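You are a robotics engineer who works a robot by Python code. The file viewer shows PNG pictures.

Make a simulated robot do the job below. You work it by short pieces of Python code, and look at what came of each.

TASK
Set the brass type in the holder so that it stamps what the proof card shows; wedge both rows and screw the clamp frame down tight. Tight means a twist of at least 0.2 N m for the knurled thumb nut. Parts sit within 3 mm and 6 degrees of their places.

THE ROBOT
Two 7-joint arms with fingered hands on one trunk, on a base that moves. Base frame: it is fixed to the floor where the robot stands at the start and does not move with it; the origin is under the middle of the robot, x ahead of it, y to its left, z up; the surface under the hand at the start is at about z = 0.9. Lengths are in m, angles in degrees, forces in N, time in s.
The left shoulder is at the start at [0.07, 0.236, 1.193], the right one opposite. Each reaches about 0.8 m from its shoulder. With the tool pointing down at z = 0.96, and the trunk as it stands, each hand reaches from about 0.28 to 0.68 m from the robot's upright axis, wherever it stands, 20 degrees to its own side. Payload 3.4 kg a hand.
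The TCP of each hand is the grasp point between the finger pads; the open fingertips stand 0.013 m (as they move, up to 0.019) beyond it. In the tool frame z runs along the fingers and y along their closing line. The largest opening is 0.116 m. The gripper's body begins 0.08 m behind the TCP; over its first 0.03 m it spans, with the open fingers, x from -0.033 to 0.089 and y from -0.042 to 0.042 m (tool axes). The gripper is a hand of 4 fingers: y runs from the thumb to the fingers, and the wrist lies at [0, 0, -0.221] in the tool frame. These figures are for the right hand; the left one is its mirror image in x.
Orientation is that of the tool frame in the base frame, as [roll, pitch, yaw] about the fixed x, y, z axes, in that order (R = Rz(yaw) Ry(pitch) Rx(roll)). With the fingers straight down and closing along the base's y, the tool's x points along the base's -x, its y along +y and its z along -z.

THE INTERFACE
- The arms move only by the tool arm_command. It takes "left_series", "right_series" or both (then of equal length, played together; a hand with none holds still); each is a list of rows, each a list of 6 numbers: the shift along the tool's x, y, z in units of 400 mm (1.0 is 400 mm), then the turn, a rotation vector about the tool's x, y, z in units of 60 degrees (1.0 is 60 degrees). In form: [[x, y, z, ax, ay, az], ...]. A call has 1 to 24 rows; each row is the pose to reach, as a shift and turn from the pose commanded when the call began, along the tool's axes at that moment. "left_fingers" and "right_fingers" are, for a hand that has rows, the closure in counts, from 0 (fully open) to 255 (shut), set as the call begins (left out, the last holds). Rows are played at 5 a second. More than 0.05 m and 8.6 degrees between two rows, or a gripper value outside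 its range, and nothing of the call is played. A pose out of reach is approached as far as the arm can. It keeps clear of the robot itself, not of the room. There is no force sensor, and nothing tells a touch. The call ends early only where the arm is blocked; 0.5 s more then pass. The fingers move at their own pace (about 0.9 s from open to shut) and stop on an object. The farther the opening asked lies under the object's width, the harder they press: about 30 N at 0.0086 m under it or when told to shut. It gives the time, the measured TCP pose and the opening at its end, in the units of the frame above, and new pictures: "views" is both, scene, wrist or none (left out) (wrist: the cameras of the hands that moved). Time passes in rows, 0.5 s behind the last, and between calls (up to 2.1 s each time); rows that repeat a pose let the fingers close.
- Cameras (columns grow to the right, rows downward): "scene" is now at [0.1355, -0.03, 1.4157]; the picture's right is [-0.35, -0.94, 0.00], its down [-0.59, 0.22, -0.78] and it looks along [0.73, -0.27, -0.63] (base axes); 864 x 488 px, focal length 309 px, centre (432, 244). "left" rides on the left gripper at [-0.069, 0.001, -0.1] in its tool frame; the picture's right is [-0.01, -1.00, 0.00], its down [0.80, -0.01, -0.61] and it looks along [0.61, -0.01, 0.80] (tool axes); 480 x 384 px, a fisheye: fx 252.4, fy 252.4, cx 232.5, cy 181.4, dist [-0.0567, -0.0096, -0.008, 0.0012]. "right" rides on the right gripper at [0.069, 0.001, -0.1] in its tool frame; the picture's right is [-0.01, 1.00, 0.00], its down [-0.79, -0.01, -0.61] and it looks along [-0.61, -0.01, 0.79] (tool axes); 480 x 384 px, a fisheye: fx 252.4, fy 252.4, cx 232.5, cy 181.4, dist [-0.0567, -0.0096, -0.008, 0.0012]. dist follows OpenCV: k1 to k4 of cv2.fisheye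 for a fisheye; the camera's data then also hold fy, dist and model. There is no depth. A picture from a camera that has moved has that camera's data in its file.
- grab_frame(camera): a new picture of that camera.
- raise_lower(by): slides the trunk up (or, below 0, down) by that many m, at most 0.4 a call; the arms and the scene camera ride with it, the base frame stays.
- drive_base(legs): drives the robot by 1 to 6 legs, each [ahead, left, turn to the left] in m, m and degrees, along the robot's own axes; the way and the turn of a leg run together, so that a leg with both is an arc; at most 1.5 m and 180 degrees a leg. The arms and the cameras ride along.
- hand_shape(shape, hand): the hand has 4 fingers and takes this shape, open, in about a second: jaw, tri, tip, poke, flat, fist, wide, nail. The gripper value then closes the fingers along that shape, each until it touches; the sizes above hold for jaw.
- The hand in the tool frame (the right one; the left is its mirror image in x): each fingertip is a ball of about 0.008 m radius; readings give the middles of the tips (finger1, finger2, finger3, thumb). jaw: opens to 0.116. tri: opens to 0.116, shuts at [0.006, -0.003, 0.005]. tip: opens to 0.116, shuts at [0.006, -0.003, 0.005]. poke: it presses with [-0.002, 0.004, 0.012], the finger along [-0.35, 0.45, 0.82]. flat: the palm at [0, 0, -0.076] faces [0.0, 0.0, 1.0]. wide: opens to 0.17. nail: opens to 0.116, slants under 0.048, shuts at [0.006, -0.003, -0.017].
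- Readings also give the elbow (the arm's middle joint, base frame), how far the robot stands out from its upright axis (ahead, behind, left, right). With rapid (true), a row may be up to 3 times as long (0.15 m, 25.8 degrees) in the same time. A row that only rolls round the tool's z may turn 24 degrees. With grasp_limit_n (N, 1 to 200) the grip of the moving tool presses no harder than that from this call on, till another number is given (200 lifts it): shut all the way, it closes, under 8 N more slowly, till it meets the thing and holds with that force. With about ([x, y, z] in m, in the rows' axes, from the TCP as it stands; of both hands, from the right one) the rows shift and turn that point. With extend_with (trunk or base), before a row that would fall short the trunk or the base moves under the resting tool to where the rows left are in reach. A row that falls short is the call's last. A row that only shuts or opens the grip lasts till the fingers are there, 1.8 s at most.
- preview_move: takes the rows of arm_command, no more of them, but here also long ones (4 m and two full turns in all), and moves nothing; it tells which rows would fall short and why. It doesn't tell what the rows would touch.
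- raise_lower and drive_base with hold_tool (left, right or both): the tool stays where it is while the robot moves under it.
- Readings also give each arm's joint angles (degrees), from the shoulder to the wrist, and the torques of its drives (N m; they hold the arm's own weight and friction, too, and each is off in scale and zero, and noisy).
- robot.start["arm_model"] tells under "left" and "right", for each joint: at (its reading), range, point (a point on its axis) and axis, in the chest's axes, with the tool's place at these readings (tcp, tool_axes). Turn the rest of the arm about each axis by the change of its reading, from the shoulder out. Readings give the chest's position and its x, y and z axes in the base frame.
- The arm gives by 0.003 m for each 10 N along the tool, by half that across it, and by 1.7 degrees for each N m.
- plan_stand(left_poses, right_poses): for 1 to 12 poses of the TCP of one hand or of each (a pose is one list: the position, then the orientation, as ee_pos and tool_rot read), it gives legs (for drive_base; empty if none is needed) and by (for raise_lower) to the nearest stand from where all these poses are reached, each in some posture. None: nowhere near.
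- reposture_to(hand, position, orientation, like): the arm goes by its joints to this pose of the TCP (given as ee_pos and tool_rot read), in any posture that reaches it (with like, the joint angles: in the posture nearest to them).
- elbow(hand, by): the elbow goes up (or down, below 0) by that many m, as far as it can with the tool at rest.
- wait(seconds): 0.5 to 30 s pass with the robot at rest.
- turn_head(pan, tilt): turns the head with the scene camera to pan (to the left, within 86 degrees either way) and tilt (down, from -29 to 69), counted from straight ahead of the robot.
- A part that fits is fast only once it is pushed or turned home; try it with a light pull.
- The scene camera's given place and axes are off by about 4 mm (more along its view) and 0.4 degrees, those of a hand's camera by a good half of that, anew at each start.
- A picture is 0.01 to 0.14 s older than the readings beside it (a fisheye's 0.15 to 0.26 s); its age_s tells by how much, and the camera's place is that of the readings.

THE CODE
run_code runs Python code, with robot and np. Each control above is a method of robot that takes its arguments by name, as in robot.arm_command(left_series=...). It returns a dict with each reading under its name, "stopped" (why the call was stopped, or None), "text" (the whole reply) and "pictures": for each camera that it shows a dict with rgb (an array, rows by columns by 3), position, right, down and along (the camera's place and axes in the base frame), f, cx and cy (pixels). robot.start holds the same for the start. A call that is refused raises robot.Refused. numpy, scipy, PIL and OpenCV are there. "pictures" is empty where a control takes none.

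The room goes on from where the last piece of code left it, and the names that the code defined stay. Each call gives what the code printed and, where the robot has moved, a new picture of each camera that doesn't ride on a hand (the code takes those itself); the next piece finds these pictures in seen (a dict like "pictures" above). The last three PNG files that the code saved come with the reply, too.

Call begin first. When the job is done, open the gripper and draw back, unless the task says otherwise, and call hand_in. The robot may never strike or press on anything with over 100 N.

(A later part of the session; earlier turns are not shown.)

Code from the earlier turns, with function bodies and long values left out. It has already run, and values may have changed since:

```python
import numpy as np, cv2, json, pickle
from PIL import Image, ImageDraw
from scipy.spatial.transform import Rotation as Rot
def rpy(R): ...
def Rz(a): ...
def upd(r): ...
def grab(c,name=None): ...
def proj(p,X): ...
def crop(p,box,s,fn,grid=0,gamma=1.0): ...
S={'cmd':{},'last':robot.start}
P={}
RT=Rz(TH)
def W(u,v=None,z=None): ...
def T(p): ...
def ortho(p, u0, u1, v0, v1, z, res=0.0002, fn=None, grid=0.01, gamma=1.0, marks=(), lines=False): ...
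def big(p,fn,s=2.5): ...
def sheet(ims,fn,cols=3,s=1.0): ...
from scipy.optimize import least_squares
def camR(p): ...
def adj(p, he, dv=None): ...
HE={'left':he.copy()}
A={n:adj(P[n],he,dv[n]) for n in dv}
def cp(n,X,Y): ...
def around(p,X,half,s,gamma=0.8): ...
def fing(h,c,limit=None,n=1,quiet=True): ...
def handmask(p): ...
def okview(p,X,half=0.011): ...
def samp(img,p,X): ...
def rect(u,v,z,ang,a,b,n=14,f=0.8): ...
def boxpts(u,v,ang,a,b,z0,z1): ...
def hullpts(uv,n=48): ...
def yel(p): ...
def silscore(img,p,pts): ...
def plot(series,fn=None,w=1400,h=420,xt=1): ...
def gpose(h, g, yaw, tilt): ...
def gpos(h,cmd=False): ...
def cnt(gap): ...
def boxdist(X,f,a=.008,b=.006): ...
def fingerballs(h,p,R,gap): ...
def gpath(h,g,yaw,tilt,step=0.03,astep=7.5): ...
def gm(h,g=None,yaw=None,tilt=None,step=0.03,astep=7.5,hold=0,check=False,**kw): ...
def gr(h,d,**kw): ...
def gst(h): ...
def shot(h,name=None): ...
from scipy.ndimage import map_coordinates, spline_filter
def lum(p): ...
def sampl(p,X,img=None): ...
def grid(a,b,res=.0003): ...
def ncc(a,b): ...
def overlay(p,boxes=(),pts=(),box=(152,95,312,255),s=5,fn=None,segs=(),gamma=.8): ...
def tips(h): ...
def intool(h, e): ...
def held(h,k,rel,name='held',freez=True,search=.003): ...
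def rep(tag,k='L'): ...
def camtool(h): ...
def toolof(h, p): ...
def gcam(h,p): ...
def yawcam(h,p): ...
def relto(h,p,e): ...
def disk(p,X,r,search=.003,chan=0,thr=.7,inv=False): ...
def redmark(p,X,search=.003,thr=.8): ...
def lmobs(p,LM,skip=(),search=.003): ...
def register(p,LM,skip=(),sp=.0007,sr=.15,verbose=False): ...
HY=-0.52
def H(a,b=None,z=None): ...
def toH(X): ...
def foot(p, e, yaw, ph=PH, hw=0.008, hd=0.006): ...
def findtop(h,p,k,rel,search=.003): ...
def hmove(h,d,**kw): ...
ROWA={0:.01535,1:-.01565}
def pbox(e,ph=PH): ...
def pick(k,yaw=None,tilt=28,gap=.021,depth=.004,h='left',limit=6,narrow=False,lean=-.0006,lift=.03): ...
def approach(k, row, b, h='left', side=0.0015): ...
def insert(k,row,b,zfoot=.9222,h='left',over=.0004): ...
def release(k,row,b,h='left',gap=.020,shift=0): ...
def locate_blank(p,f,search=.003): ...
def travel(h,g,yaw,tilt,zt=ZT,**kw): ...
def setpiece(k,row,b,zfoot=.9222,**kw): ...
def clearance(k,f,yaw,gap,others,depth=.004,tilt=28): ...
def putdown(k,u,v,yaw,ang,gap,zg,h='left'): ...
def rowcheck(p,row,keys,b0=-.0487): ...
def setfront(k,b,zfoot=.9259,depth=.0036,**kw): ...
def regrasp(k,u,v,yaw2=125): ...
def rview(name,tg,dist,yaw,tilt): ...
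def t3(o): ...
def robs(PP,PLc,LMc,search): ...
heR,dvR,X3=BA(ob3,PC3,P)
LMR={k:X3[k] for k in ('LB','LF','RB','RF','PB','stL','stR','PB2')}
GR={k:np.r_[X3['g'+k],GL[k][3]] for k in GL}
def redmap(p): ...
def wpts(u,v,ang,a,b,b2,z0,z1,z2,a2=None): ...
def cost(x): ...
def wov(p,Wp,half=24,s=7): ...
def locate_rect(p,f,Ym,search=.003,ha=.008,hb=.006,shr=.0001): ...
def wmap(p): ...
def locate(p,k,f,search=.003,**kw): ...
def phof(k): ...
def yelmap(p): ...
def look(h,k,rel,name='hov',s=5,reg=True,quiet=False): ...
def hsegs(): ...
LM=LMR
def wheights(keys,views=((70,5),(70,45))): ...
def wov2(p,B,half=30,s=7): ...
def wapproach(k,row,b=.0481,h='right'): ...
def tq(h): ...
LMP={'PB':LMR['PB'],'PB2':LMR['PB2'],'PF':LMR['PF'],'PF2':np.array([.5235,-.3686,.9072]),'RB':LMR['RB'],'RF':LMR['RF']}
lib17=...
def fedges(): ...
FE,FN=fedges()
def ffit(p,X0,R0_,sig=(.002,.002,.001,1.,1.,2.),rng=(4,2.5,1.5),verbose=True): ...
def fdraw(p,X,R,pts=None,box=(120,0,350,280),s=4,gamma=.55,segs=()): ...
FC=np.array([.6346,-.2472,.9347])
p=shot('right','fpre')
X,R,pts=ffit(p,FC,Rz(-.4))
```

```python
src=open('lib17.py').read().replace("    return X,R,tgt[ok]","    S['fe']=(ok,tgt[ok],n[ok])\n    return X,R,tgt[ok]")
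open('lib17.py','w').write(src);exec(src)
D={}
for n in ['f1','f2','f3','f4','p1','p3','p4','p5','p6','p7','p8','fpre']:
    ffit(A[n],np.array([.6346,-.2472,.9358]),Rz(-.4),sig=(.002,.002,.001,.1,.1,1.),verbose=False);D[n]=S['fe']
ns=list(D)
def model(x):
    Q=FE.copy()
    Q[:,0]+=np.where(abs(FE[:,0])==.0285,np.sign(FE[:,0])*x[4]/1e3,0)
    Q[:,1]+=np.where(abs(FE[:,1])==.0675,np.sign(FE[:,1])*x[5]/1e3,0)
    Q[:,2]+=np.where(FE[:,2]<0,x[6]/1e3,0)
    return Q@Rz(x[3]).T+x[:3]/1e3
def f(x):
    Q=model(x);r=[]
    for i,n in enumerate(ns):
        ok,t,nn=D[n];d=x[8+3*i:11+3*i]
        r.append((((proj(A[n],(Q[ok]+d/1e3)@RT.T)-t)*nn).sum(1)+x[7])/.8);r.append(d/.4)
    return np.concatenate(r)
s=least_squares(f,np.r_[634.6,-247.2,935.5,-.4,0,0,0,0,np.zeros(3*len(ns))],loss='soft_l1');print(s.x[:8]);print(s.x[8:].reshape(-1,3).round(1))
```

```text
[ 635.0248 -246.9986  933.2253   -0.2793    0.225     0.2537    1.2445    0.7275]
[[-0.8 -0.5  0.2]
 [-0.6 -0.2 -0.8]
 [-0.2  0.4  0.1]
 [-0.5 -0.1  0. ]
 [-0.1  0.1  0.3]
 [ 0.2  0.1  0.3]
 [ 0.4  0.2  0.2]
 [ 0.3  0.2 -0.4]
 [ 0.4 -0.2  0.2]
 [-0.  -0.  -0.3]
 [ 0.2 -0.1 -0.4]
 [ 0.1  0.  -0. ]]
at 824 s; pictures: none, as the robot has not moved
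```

```python
gr('right',[.0008,.0008,0],quiet=True)
g=S['g']['right'][0].copy();g[2]=.9328
gm('right',g,step=.006,hold=3)
def frel(p,X,R):
    t,Rt=toolof('right',p);Rt=RT.T@Rt;return Rt.T@(X-T(t)),Rt.T@R
p=shot('right','fpre');X,R,pts=ffit(p,FC,Rz(-.4),sig=(.002,.002,.0003,.2,.2,2.));print(gcam('right',p)*1e3,frel(p,X,R)[0]*1e3)
i1=fdraw(p,X,R,pts,s=3)
d=X[0]-gcam('right',p)[0]-.00013
if abs(d)>.0004: gr('right',[d,0,0],hold=2)
fing('right',255,limit=15,n=6,quiet=False)
p=shot('right','fg');X,R,pts=ffit(p,FC,Rz(-.4),sig=(.002,.002,.0003,.2,.2,2.));FR=frel(p,X,R);print(FR[0]*1e3)
sheet([i1,fdraw(p,X,R,pts,s=3)],'a.png',cols=2)
```

```text
right t=826 g [ 635.4 -265.4  932.8] yaw 89.6 tilt 0.0 err [-0.  -0.6  0. ] [0.  0.  0.1] gap 66.9 q [  63   46  -63   91 -108   96 -140]
frame [ 635.4 -246.4  934.6] rpy [ 0.46 -0.01 -0.44] n 115 med px 0.20
[ 634.6347 -265.719   932.6258] [0.3081 0.5894 2.2442]
right t=826 g [ 636.  -265.4  932.8] yaw 89.6 tilt 0.0 err [ 0.6 -1.   0.5] [0.  0.1 0.1] gap 66.9 q [  63   46  -63   90 -108   96 -141]
255 0.0522 [[19.3, 34.4, 5.0], [-19.3, 34.1, 5.2], [-19.3, -33.6, 4.5], [18.7, -33.7, 4.3]]
frame [ 636.3 -245.8  936. ] rpy [ 0.31  0.1  -0.63] n 95 med px 0.22
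[0.7793 0.3038 1.4312]
at 828 s; pictures: scene, a.png
```

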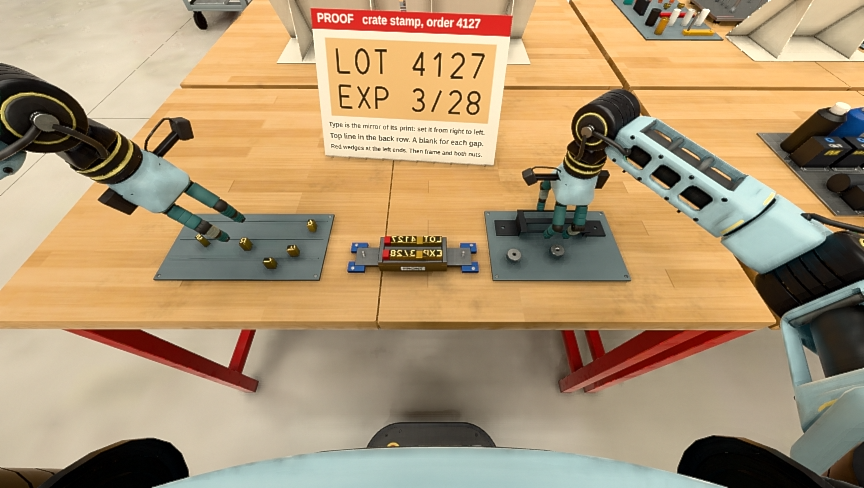

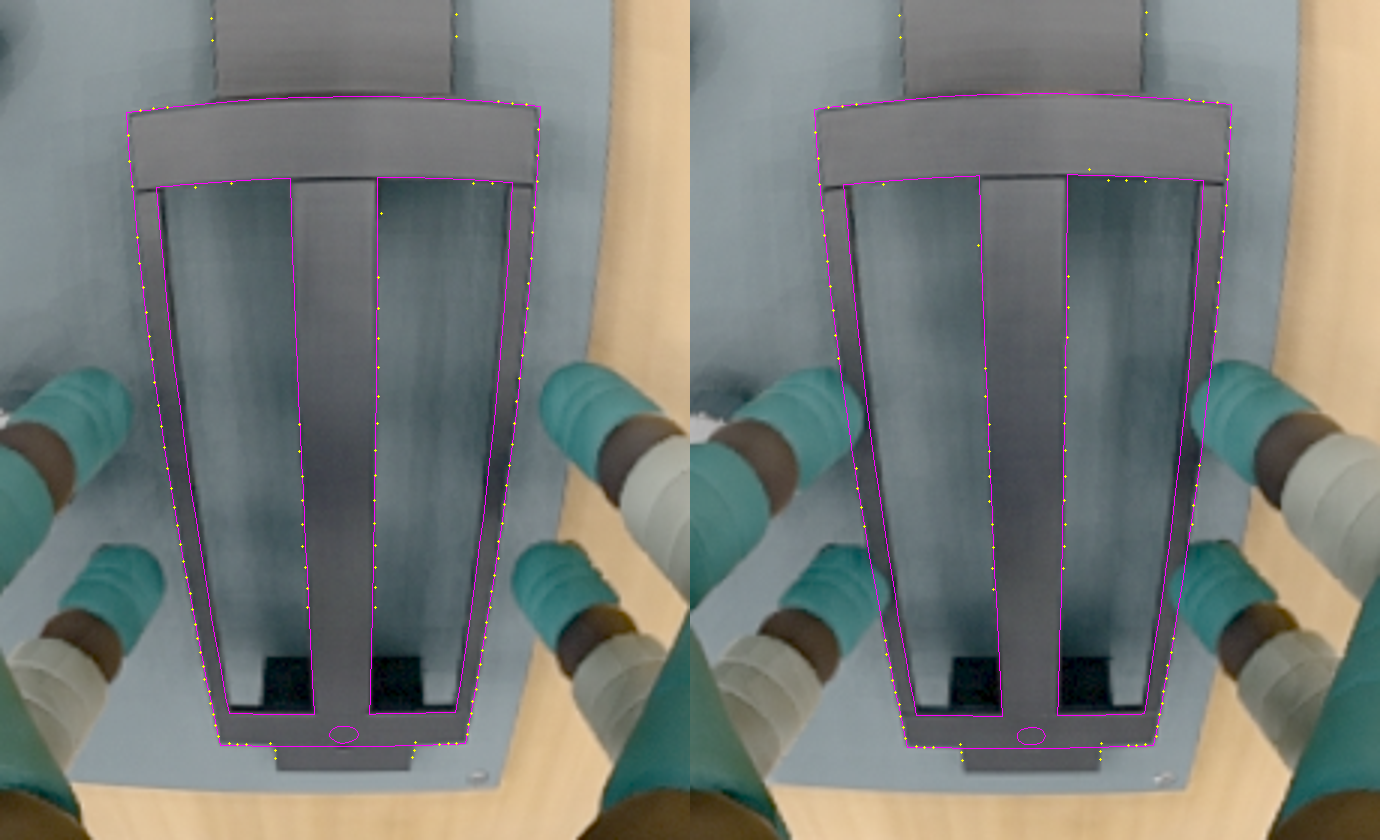

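```python
def fheld(name='fh',reg=False,sig=(.001,.001,.0007,.7,.7,1.),verbose=True):
    p=shot('right',name)
    if reg: p=register(p,LM,verbose=verbose);A[name]=p
    t,Rt=toolof('right',p);Rt=RT.T@Rt
    X,R,pts=ffit(p,T(t)+Rt@FR[0],Rt@FR[1],sig=sig,rng=(3,2,1.5),verbose=verbose)
    r=frel(p,X,R);print('   in tool',np.round(r[0]*1e3,2),np.round(Rot.from_matrix(FR[1].T@r[1]).as_rotvec(degrees=True),2))
    return p,X,R,pts
gr('right',[0,0,.006],step=.002,hold=2)
p,X,R,pts=fheld();i1=fdraw(p,X,R,pts,s=3)
upd(robot.wait(seconds=3));p,X,R,pts=fheld()
gr('right',[0,0,.046],step=.007,hold=2)
p,X,R,pts=fheld();sheet([i1,fdraw(p,X,R,pts,s=3)],'a.png',cols=2);print(S['last']['right_fingertips'])
```

```text
right t=829 g [ 636.  -265.4  938.8] yaw 89.6 tilt 0.0 err [ 0.8 -0.4 -1.2] [0.  0.1 0.1] gap 52.2 q [  64   46  -63   90 -108   97 -141]
frame [ 636.5 -246.7  940.6] rpy [ 0.79  0.08 -0.67] n 92 med px 0.30
   in tool [0.7  0.28 1.53] [ 0.43  0.   -0.01]
frame [ 636.5 -246.7  940.6] rpy [ 0.77  0.09 -0.66] n 93 med px 0.30
   in tool [0.69 0.29 1.53] [ 0.42  0.02 -0.01]
right t=834 g [ 636.  -265.4  984.8] yaw 89.6 tilt 0.0 err [-0.9 -0.3  0.3] [0.  0.  0.1] gap 52.2 q [  68   46  -61   92 -105  103 -140]
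frame [ 635.  -246.4  987.6] rpy [ 0.72  0.21 -0.75] n 114 med px 0.20
   in tool [0.59 0.28 1.75] [ 0.35  0.05 -0.02]
[[0.0193, 0.0344, 0.005], [-0.0193, 0.0341, 0.0052], [-0.0193, -0.0336, 0.0045], [0.0187, -0.0337, 0.0043]]
at 834 s; pictures: scene, a.png
```

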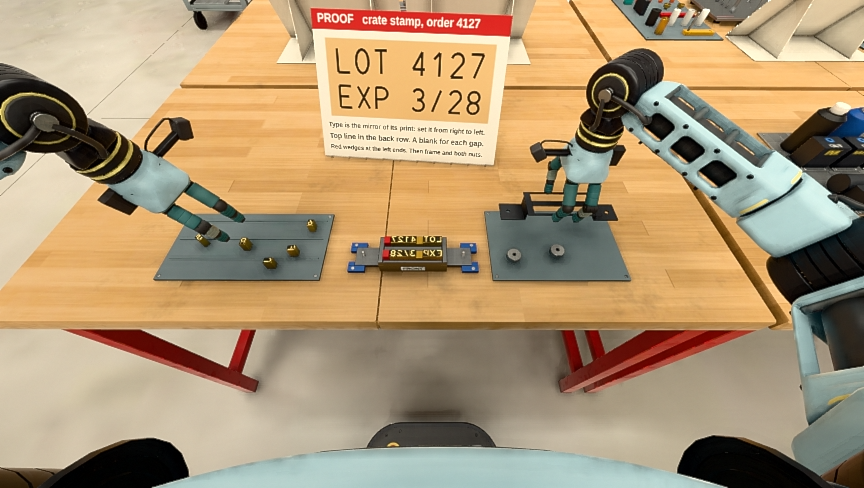

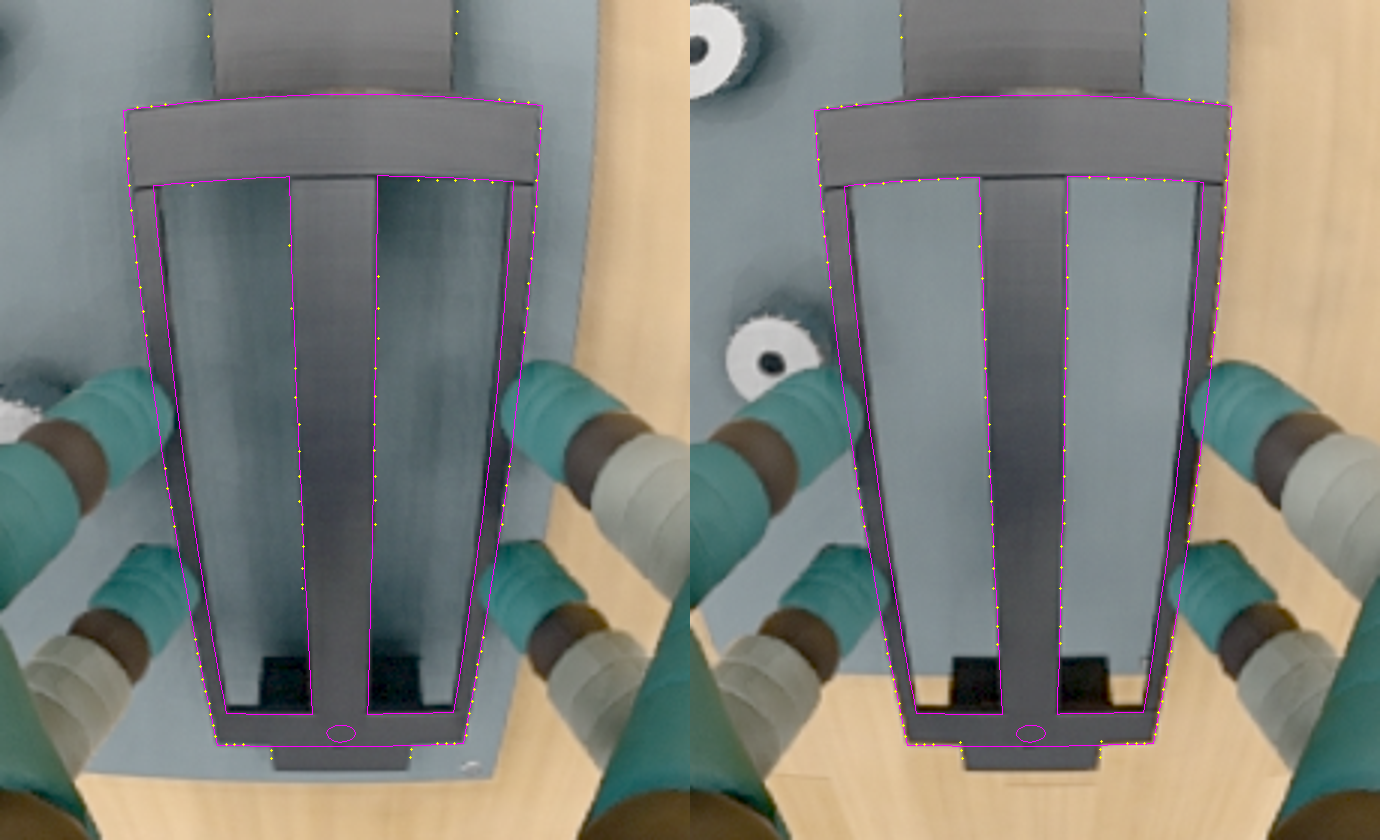

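```python
lib18=r'''
def register2(p,LM,GRs,skip=(),sp=.0007,sr=.15,verbose=True,thr=.9):
    o=lmobs(p,LM,skip);X=[W(LM[k]) for k in o];uv=[o[k] for k in o];ks=list(o)
    for k,f in GRs.items():
        e,sc=locate(p,k,f,search=.00225)
        if sc>thr: X.append(W(f[:3]));uv.append(proj(p,W(e[:3]))[0]);ks.append(k)
    if len(ks)<3: print('few landmarks',ks);return p
    X=np.array(X);uv=np.array(uv)
    def f(x): return np.r_[(proj(adj(p,np.zeros(6),x),X)-uv).ravel()/.25,x[:3]/sp,x[3:]/np.radians(sr)]
    s=least_squares(f,np.zeros(6),x_scale=.001,loss='soft_l1',f_scale=1.5)
    q=adj(p,np.zeros(6),s.x)
    if verbose: print('reg',ks,np.round(T(s.x[:3])*1e3,1),np.round(np.degrees(T(s.x[3:])),2),'px',np.round(np.median(abs(proj(q,X)-uv)),2))
    return q
'''
open('lib18.py','w').write(lib18);exec(lib18)
FR=frel(p,X,R)
def fhold(name='fh',sig=(.0007,.0007,.0005,.4,.4,.7)):
    p=register2(shot('right',name),LM,GR);A[name]=p
    t,Rt=toolof('right',p);Rt=RT.T@Rt
    Xp,Rp=T(t)+Rt@FR[0],Rt@FR[1]
    X,R,pts=ffit(p,Xp,Rp,sig=sig,rng=(2.5,1.5),verbose=False)
    r=frel(p,X,R)
    for tag,XX,RR in(('rigid',Xp,Rp),('fit  ',X,R)):
        print('  ',tag,'centre',np.round(toH(XX)*1e3,1),'left end',np.round(toH(XX+RR@[0,.0555,0])*1e3,1),'rpy',np.round(rpy(Rz(-HY)@RR),2))
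    print('   in tool',np.round(r[0]*1e3,2),np.round(Rot.from_matrix(FR[1].T@r[1]).as_rotvec(degrees=True),2))
    return p,X,R,pts,Xp,Rp
d=H(0,0,0)-X;d[2]=0
gm('right',S['g']['right'][0]+d,89.6+(HY+.7),0,step=.02,hold=3,check=True)
p,X,R,pts,Xp,Rp=fhold();fdraw(p,X,R,pts,segs=hsegs()).save('a.png')
```

```text
right t=838 g [567.8  13.8 984.8] yaw 89.8 tilt 0.0 err [-0.   0.2 -0.3] [-0.1  0.1 -0.1] gap 52.0 q [  77    8  -75   86 -104  101 -105]
reg ['RB', 'RF', 'L', 'T', '4', '1', '2b', '7', 'E', 'X', 'P', '3', '/', '2a', '8'] [-0.   0.2  0.1] [-0.28  0.12  0.19] px 0.06
   rigid centre [  0.4   0.6 986.6] left end [  0.4  56.1 987. ] rpy [ 0.32  0.31 -0.01]
   fit   centre [  0.5   0.6 986.5] left end [  0.5  56.1 986.7] rpy [ 0.22  0.27 -0.02]
   in tool [0.63 0.31 1.94] [-0.1  -0.04 -0.01]
at 838 s; pictures: scene, a.png
```

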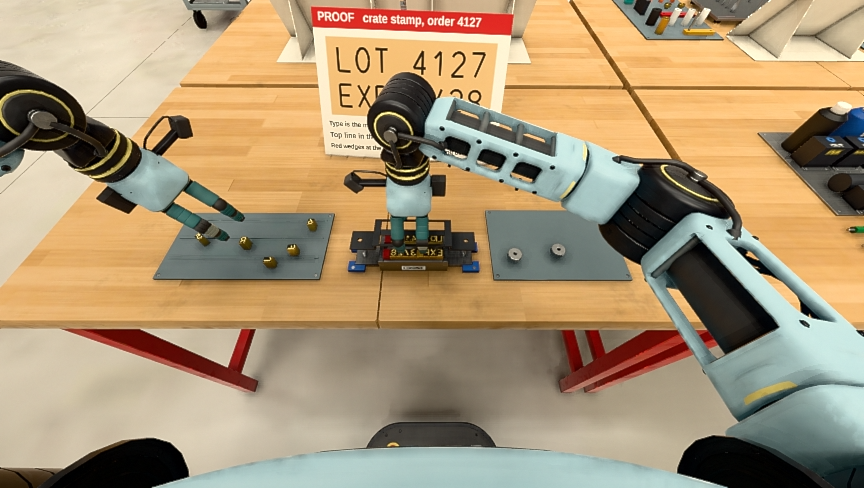

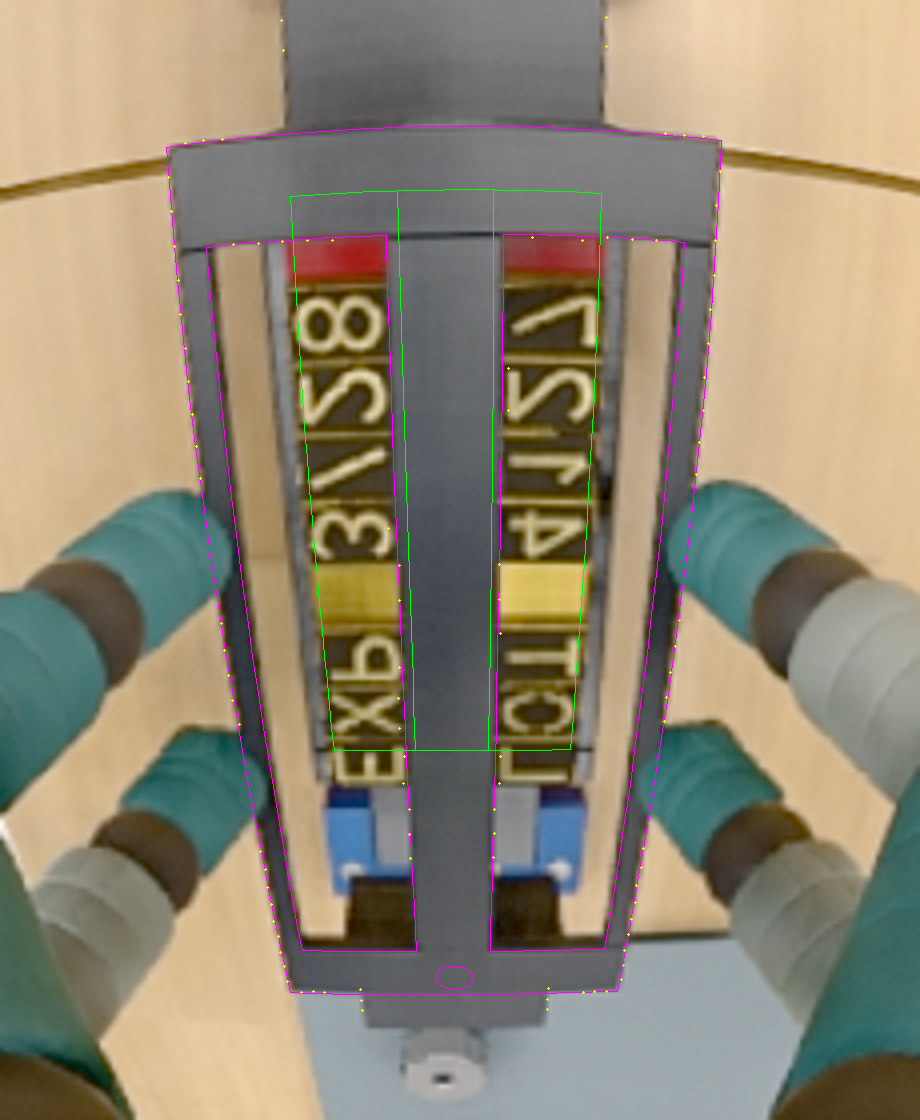

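```python
def fstep(z,tol=.0003,n=3):
    global p,X,R,pts,Xp,Rp
    e=toH((X+Xp)/2);hmove('right',[-e[0],-e[1],0],quiet=True)
    gr('right',[0,0,z-Xp[2]],step=.003,hold=2)
    for i in range(n):
        p,X,R,pts,Xp,Rp=fhold();e=toH((X+Xp)/2);an=rpy(Rz(-HY)@Rp)[2]
        if (abs(e[0])<tol and abs(e[1])<tol and abs(an)<.25) or i==n-1: break
        g,y,t=S['g']['right'];dy=-an*.7 if abs(an)>.2 else 0
        c=H(0,0,0);g2=c+Rz(dy)@(g-c)
        gm('right',g2-.7*Rz(HY)@[e[0],e[1],0],y+dy,hold=2,quiet=True)
    return fdraw(p,X,R,pts,segs=hsegs(),s=3)
ims=[fstep(.968),fstep(.957)]
sheet(ims,'a.png',cols=2)
```

```text
right t=841 g [567.4  13.2 966.2] yaw 89.8 tilt 0.0 err [-0.9  0.5  1.4] [ 0.   0.1 -0.1] gap 52.4 q [  75    9  -77   86 -106  100 -105]
reg ['L', 'T', '4', '1', '2b', '7', 'X', 'P', '3', '/', '2a'] [ 0.3 -0.2  0.4] [-0.1   0.02  0.15] px 0.08
   rigid centre [ -0.   -0.8 968.9] left end [ -0.   54.7 969.5] rpy [0.6  0.19 0.  ]
   fit   centre [ -0.3  -0.6 968.8] left end [ -0.4  54.9 968.7] rpy [-0.15  0.12  0.15]
   in tool [0.73 0.01 1.84] [-0.76 -0.07  0.15]
reg ['L', 'O', 'T', '4', '1', '2b', '7', 'X', '3', '/', '2a', '8'] [ 0.1 -0.4  0.3] [-0.13 -0.02  0.09] px 0.06
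   rigid centre [  0.1  -0.6 968.4] left end [  0.1  54.9 969. ] rpy [ 0.58  0.18 -0.06]
   fit   centre [ -0.2  -0.4 968.4] left end [ -0.3  55.1 968.2] rpy [-0.15  0.12  0.06]
   in tool [0.73 0.   1.82] [-0.72 -0.06  0.12]
reg ['L', 'O', 'T', '4', '1', '2b', '7', 'X', 'P', '3', '/', '2a', '8'] [0.3 0.5 0.3] [-0.05  0.    0.15] px 0.07
   rigid centre [  0.2   0.5 968.3] left end [  0.3  56.  968.9] rpy [ 0.67  0.2  -0.01]
   fit   centre [  0.    0.6 968.3] left end [ -0.1  56.1 968.1] rpy [-0.25  0.37  0.13]
   in tool [0.68 0.07 1.71] [-0.92  0.18  0.14]
right t=844 g [567.4  13.5 954.9] yaw 89.8 tilt 0.0 err [ 0.5 -0.5 -0.9] [ 0.   0.  -0.1] gap 52.4 q [  74    9  -78   86 -106   98 -106]
reg ['L', 'T', '4', '1', '7', 'E', 'X', '3', '/', '2a', '8'] [-0.7 -0.4  0.6] [0.01 0.09 0.16] px 0.07
   rigid centre [  0.5  -0.3 957.8] left end [  0.6  55.2 958.5] rpy [ 0.74  0.22 -0.06]
   fit   centre [  0.2  -0.2 957.8] left end [  0.2  55.3 957.8] rpy [0.06 0.05 0.1 ]
   in tool [ 0.75 -0.02  1.8 ] [-0.67 -0.17  0.15]
reg ['L', 'T', '4', '1', '2b', '7', 'E', 'X', 'P', '3', '/', '2a', '8'] [-0.3  0.3  0.9] [0.02 0.07 0.11] px 0.09
   rigid centre [  0.   -0.1 956.7] left end [  0.   55.4 957.4] rpy [ 0.7   0.19 -0.01]
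   fit   centre [ -0.3  -0.  956.7] left end [ -0.4  55.5 956.8] rpy [ 0.09 -0.03  0.13]
   in tool [ 0.65 -0.04  1.79] [-0.61 -0.22  0.13]
at 845 s; pictures: scene, a.png
```

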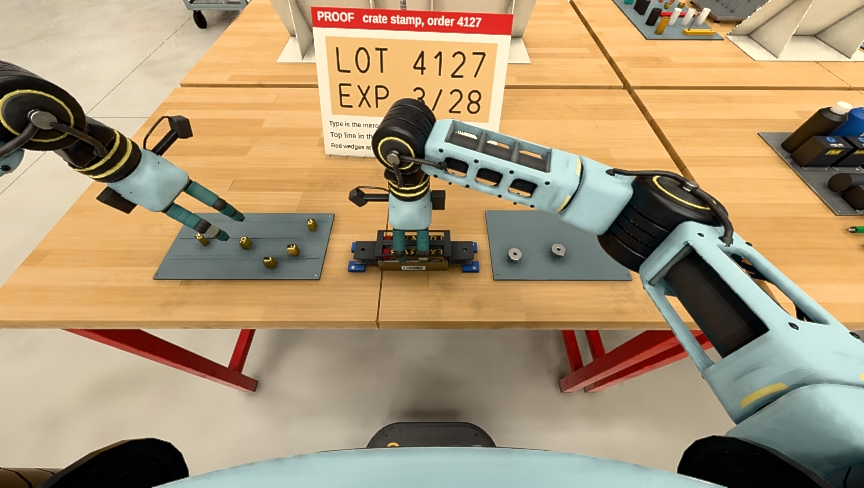

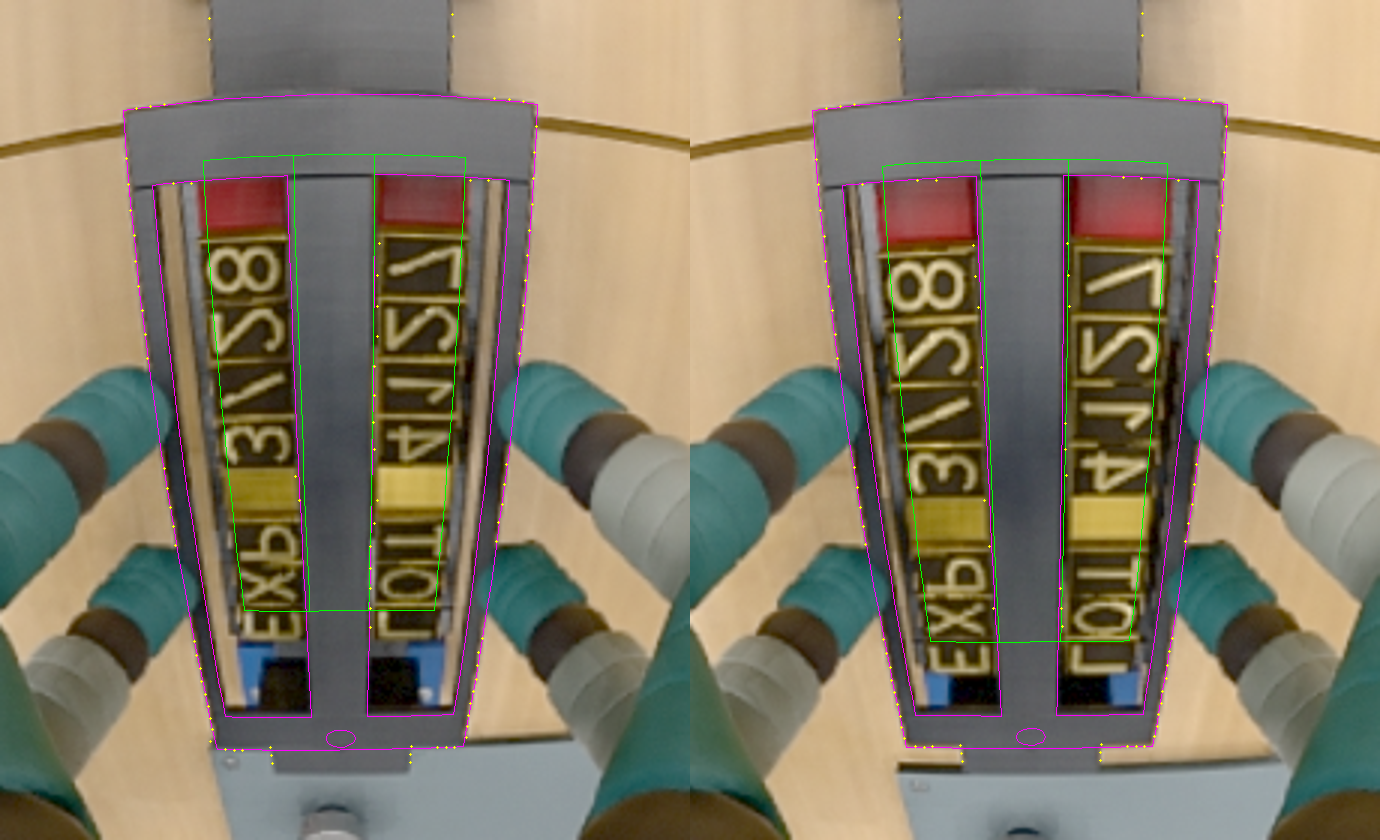

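```python
t0=tq('right');ims=[]
ims.append(fstep(.9505));print('dtq',(tq('right')-t0).round(1))
ims.append(fstep(.9455,n=1));print('dtq',(tq('right')-t0).round(1))
sheet(ims,'a.png',cols=2)
```

```text
right t=846 g [567.3  13.7 948.7] yaw 89.8 tilt 0.0 err [ 0.4  0.  -1.4] [ 0.   0.1 -0.1] gap 52.4 q [  74    9  -78   86 -107   98 -106]
reg ['L', 'O', 'T', '4', '1', '2b', '7', 'E', 'X', 'P', '3', '/', '2a', '8'] [0.1 0.3 1.3] [0.03 0.04 0.16] px 0.06
   rigid centre [  0.1  -0.  950.6] left end [  0.1  55.5 951.3] rpy [ 0.76  0.28 -0.01]
   fit   centre [ -0.3  -0.6 950.5] left end [ -0.4  54.9 950.8] rpy [0.28 0.08 0.11]
   in tool [ 0.01 -0.04  1.87] [-0.48 -0.2   0.12]
dtq [ 0.1  0.1 -0.1  0.1  0.  -0.1  0. ]
right t=848 g [567.4  14.  943.6] yaw 89.8 tilt 0.0 err [-0.  -0.2 -0.8] [ 0.   0.1 -0.1] gap 52.4 q [  73    9  -79   86 -107   97 -106]
reg ['RB', 'RF', 'stR', 'O', 'T', '4', '1', '2b', '7', 'E', 'X', 'P', '3', '/', '2a', '8'] [-1.  -0.1 -0.4] [-0.04  0.12  0.17] px 0.11
   rigid centre [ -0.3   1.2 945.1] left end [ -0.3  56.7 945.7] rpy [0.67 0.33 0.  ]
   fit   centre [ -0.7   1.5 945.1] left end [ -0.9  57.  945.1] rpy [-0.01 -0.2   0.13]
   in tool [ 0.83 -0.12  1.72] [-0.69 -0.52  0.13]
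dtq [ 0.7  0.1  0.2  0.2  0.1  0.  -0. ]
at 848 s; pictures: scene, a.png
```

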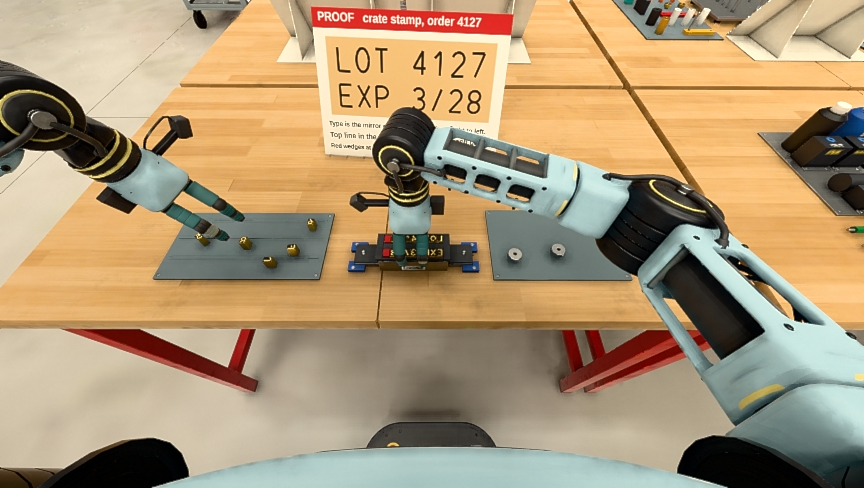

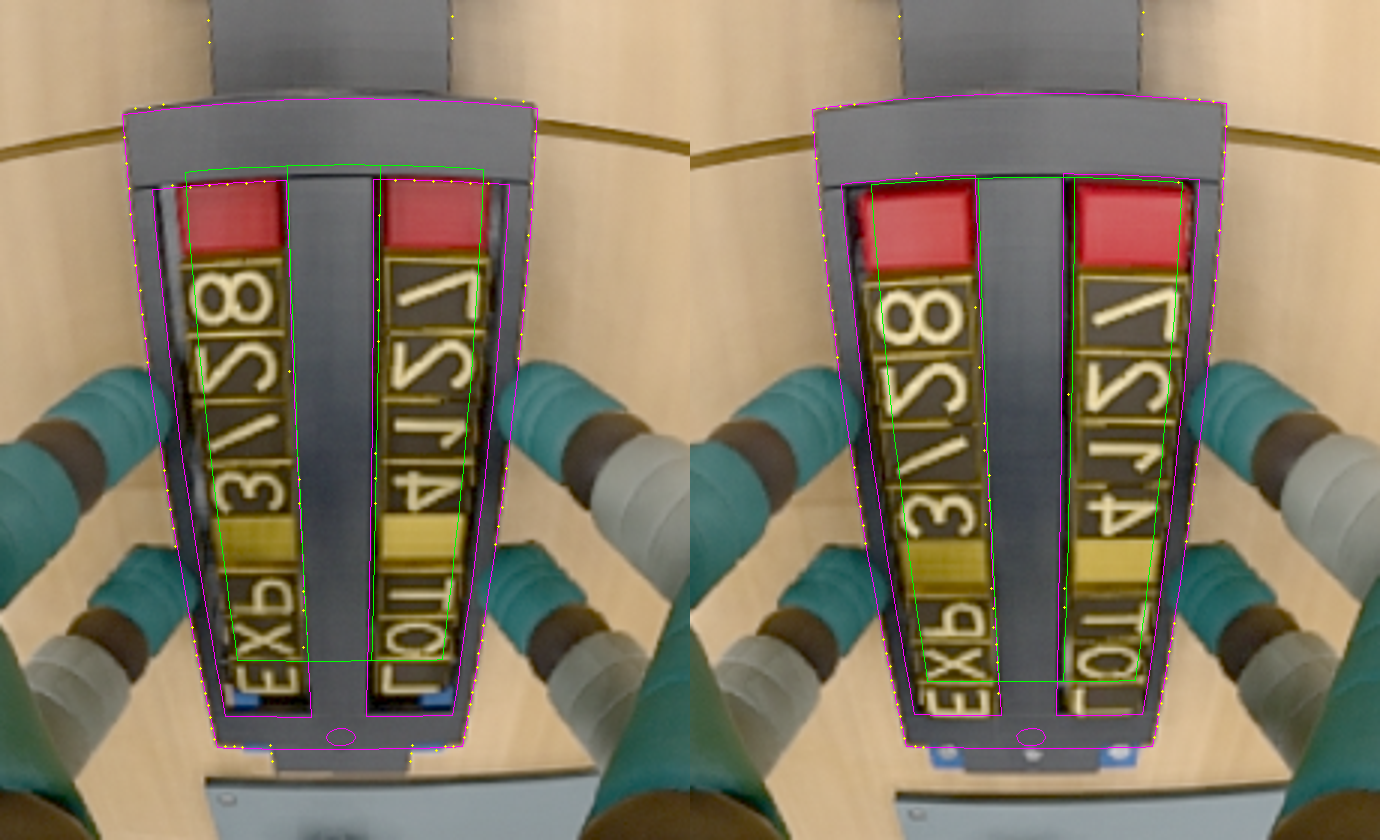

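```python
LMs=LM;LM={k:v for k,v in LMs.items() if k not in('RB','RF')}
hmove('right',[.0004,-.0007,0],hold=1,quiet=True)
ims=[]
for dz in (-.003,-.002,-.0015):
    gr('right',[0,0,dz],step=.0015,hold=2)
    p,X,R,pts,Xp,Rp=fhold();print('dtq',(tq('right')-t0).round(1));ims.append(fdraw(p,X,R,pts,s=3))
    if (tq('right')-t0)[[0,2]].mean()<-1.0: break
LM=LMs
sheet(ims[-2:],'a.png',cols=2)
```

```text
right t=849 g [567.7  13.3 940.6] yaw 89.8 tilt 0.0 err [-1.3 -0.8  0.8] [ 0.   0.  -0.1] gap 52.4 q [  73    9  -79   86 -107   97 -106]
reg ['stR', 'L', 'O', 'T', '4', '1', '2b', '7', 'E', 'X', 'P', '3', '/', '2a', '8'] [-0.2 -1.4 -0.9] [-0.    0.05  0.08] px 0.1
   rigid centre [  0.4  -0.3 943. ] left end [  0.4  55.2 943.6] rpy [ 0.64  0.21 -0.02]
   fit   centre [ -0.1  -0.1 943.1] left end [ -0.2  55.4 943.1] rpy [ 0.07 -0.35  0.11]
   in tool [ 0.78 -0.13  1.72] [-0.57 -0.55  0.13]
dtq [ 0.  -0.4 -0.3 -0.4 -0.1  0.  -0. ]
right t=850 g [567.7  13.3 938.6] yaw 89.8 tilt 0.0 err [ 0.3 -0.8 -0.3] [ 0.   0.1 -0.1] gap 52.4 q [  73    9  -79   85 -108   96 -106]
reg ['L', 'O', 'T', '4', '1', '2b', '7', 'E', 'X', 'P', '3', '/', '2a', '8'] [-0.6  0.5 -0.3] [0.09 0.14 0.12] px 0.05
   rigid centre [  0.9  -0.1 941.2] left end [  1.   55.4 942. ] rpy [ 0.86  0.26 -0.04]
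   fit   centre [  0.6  -1.2 941.1] left end [  0.5  54.3 941.5] rpy [0.36 0.03 0.06]
   in tool [-0.43 -0.1   1.82] [-0.5  -0.23  0.1 ]
dtq [ 0.1 -0.5 -0.1  0.   0.  -0.   0. ]
right t=851 g [567.7  13.3 937.1] yaw 89.8 tilt 0.0 err [ 0.1  0.4 -0.6] [ 0.   0.  -0.1] gap 52.4 q [  73    9  -79   85 -108   96 -106]
reg ['L', 'O', 'T', '4', '1', '2b', '7', 'E', 'X', 'P', '3', '/', '2a', '8'] [ 1.  -0.3 -0. ] [0.02 0.07 0.16] px 0.11
   rigid centre [  0.5  -0.1 939.1] left end [  0.5  55.4 939.9] rpy [0.8  0.18 0.03]
   fit   centre [  0.1   0.1 939.2] left end [ -0.1  55.6 939.6] rpy [ 0.36 -0.41  0.15]
   in tool [ 0.73 -0.18  1.66] [-0.44 -0.59  0.13]
dtq [-0.1 -0.7 -0.6 -0.3  0.1  0.  -0. ]
at 851 s; pictures: scene, a.png
```

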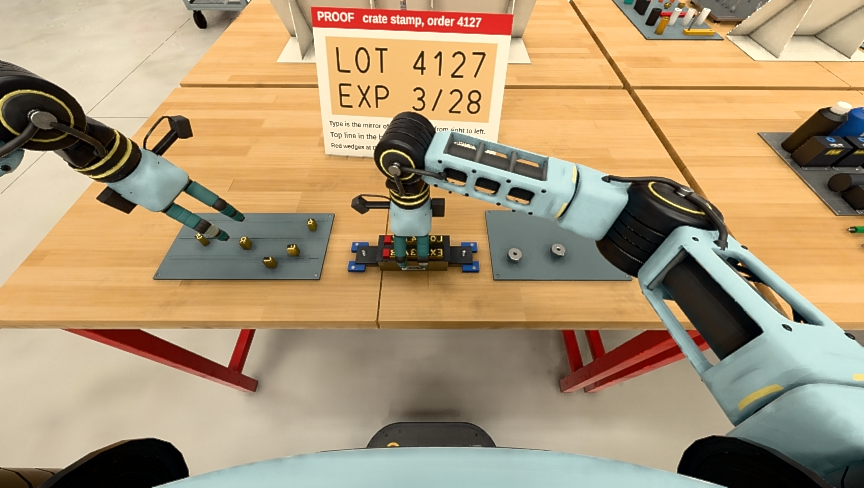

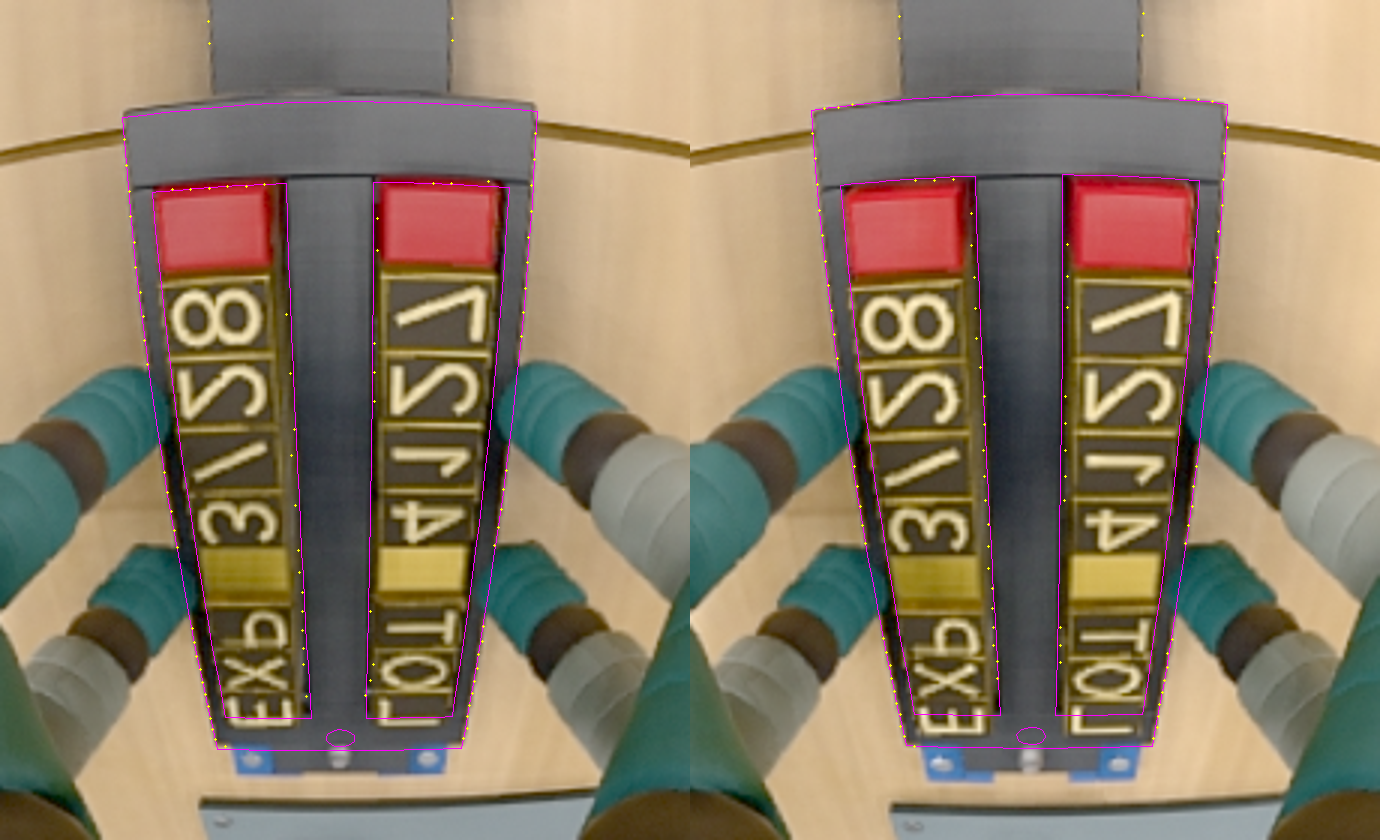

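```python
gr('right',[0,0,-.0012],step=.0015,hold=2);print('dtq',(tq('right')-t0).round(1))
fing('right',cnt(.068),n=4)
gr('right',[0,0,.05],step=.01,hold=1,quiet=True)
fing('right',0,n=3)
ims=[]
for n,tg,a in (('g1',H(0,0,.94),(.18,90,37.4)),('g2',H(0,-.096,.92),(.18,90,37.4)),('g3',H(0,.096,.92),(.19,90,37.4)),('g4',H(0,-.096,.92),(.19,0,0))):
    rview(n,tg,*a);A[n]=register2(adj(P[n],HE['right']),LM,GR)
sheet([ortho(A['g1'],.525,.61,-.085,.15,.9395,res=.00017,gamma=.6)],'a.png',cols=1)
sheet([around(A['g2'],H(0,-.096,.915),40,6,.6),around(A['g3'],H(0,.096,.915),40,6,.6),around(A['g4'],H(0,-.096,.915),40,6,.6)],'b.png',cols=3)
```

```text
right t=852 g [567.7  13.3 935.9] yaw 89.8 tilt 0.0 err [0.3 0.5 0.4] [ 0.   0.1 -0.1] gap 52.4 q [  73    9  -79   85 -108   96 -106]
dtq [-0.9 -0.6 -1.1 -0.6  0.  -0.  -0. ]
right t=858 g [565.8  26.1 983.8] yaw 90.0 tilt 37.4 err [ 1.4 -0.3 -1. ] [-0.2 -0.2  0.1] gap 115.4 q [  59   29  -61  104  -98   74 -116]
reg ['LB', 'LF', 'stL', 'stR', 'TF', 'L', 'O', 'T', '4', '1', '2b', '7', 'E', 'X', 'P', '3', '/', '2a', '8'] [-0.2  0.3  0.2] [-0.17 -0.03  0.  ] px 0.08
right t=859 g [564.9 -69.9 963.8] yaw 90.0 tilt 37.4 err [ 0.5 -0.   0.5] [-0.2 -0.1 -0.1] gap 115.4 q [  50   45  -54  110  -92   74 -128]
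reg ['RB', 'RF', 'stR', 'PF', 'L', 'O', 'T', '4', '1', '2b', '7', 'E', 'X', 'P', '3', '/', '2a', '8'] [ 0.3  0.3 -0.4] [ 0.18 -0.04  0.04] px 0.07
right t=861 g [566.7 122.1 973.8] yaw 90.0 tilt 37.4 err [ 0.  -1.7 -0.2] [-0.3 -0.1 -0.2] gap 115.4 q [  61   12  -66   91 -106   71 -112]
reg ['LB', 'LF', 'stL', 'TB', 'TF', '1', '2b', '7', '/', '2a', '8'] [-0.4 -0.1 -0. ] [0.08 0.09 0.14] px 0.13
right t=864 g [593.3 -62.2 966.9] yaw 0.0 tilt 0.0 err [1.2 0.5 0.3] [-0.1  0.   0. ] gap 115.4 q [  70   21  -68   88 -110  103  -29]
reg ['LB', 'RB', 'RF', 'PB', 'stR', 'L', 'O', 'X'] [-0.9 -1.3  0.2] [0.12 0.09 0.26] px 0.1
at 864 s; pictures: scene, a.png, b.png
```

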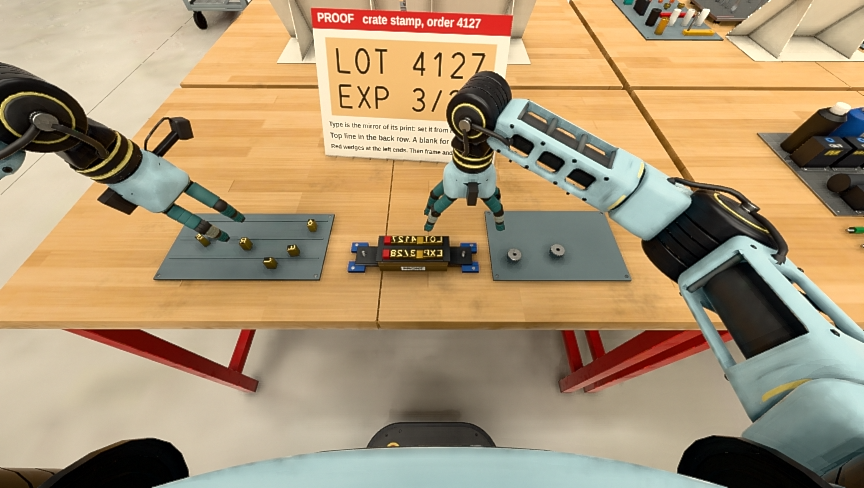

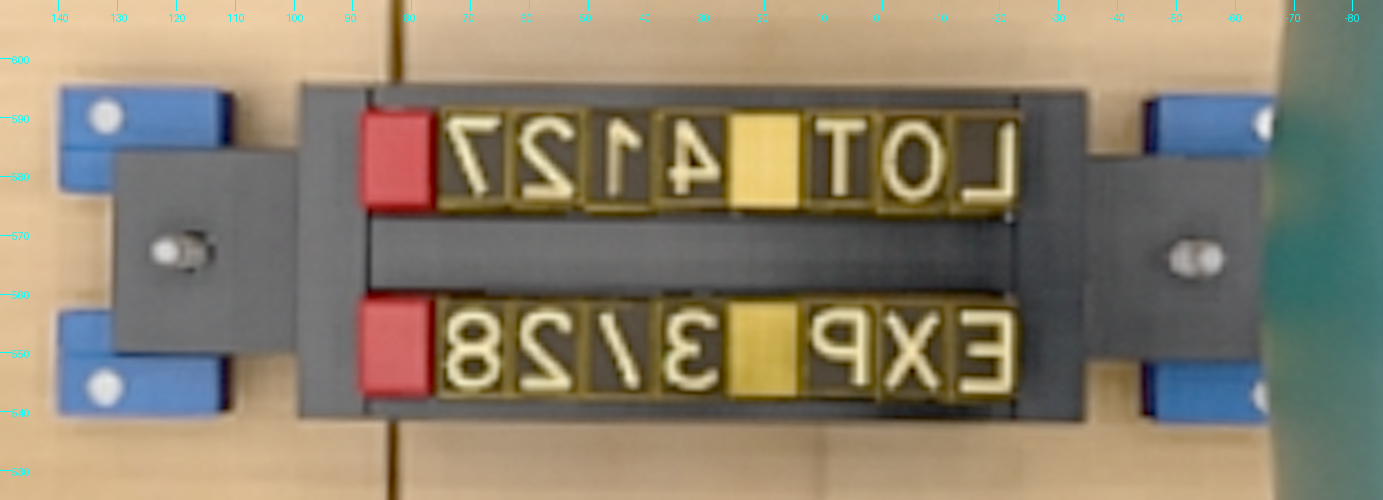

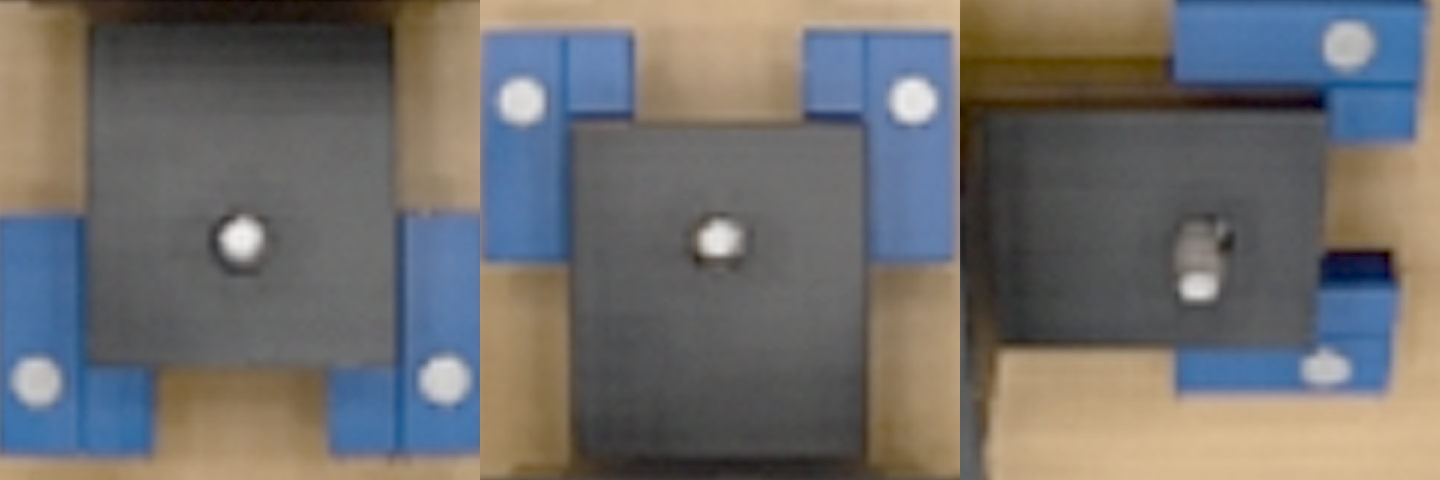

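```python
N1=X3['n1'];N2=X3['n2']
def ring(c,r,z): 
    a=np.linspace(0,2*np.pi,40);return np.stack([c[0]+r*np.cos(a),c[1]+r*np.sin(a),0*a+z],1)
def nov(p,c,rs,half=26,s=8):
    cc=np.array([c[0],c[1],c[2]-.008]);im=around(p,cc,half,s,gamma=.6);d=ImageDraw.Draw(im);uc=proj(p,W(cc))[0]
    for r,z in rs:
        q=[tuple(t) for t in (proj(p,ring(c,r,z)@RT.T)-uc+half)*s]
        for t in q: d.point(t,fill=(255,0,255));d.point((t[0]+1,t[1]),fill=(255,0,255))
    return im
sheet([nov(A[n],c,[(.0125,c[2]),(.0125,.9062)]) for n,c in (('p2',N2),('p6',N2),('p1',N2),('p8',N2),('w1',N1),('f1',N2))],'a.png',cols=3)
s=grab('scene');crop(s,(495,235,580,275),14,'b.png',gamma=.7)
```

```text
at 864 s; pictures: a.png, b.png
```

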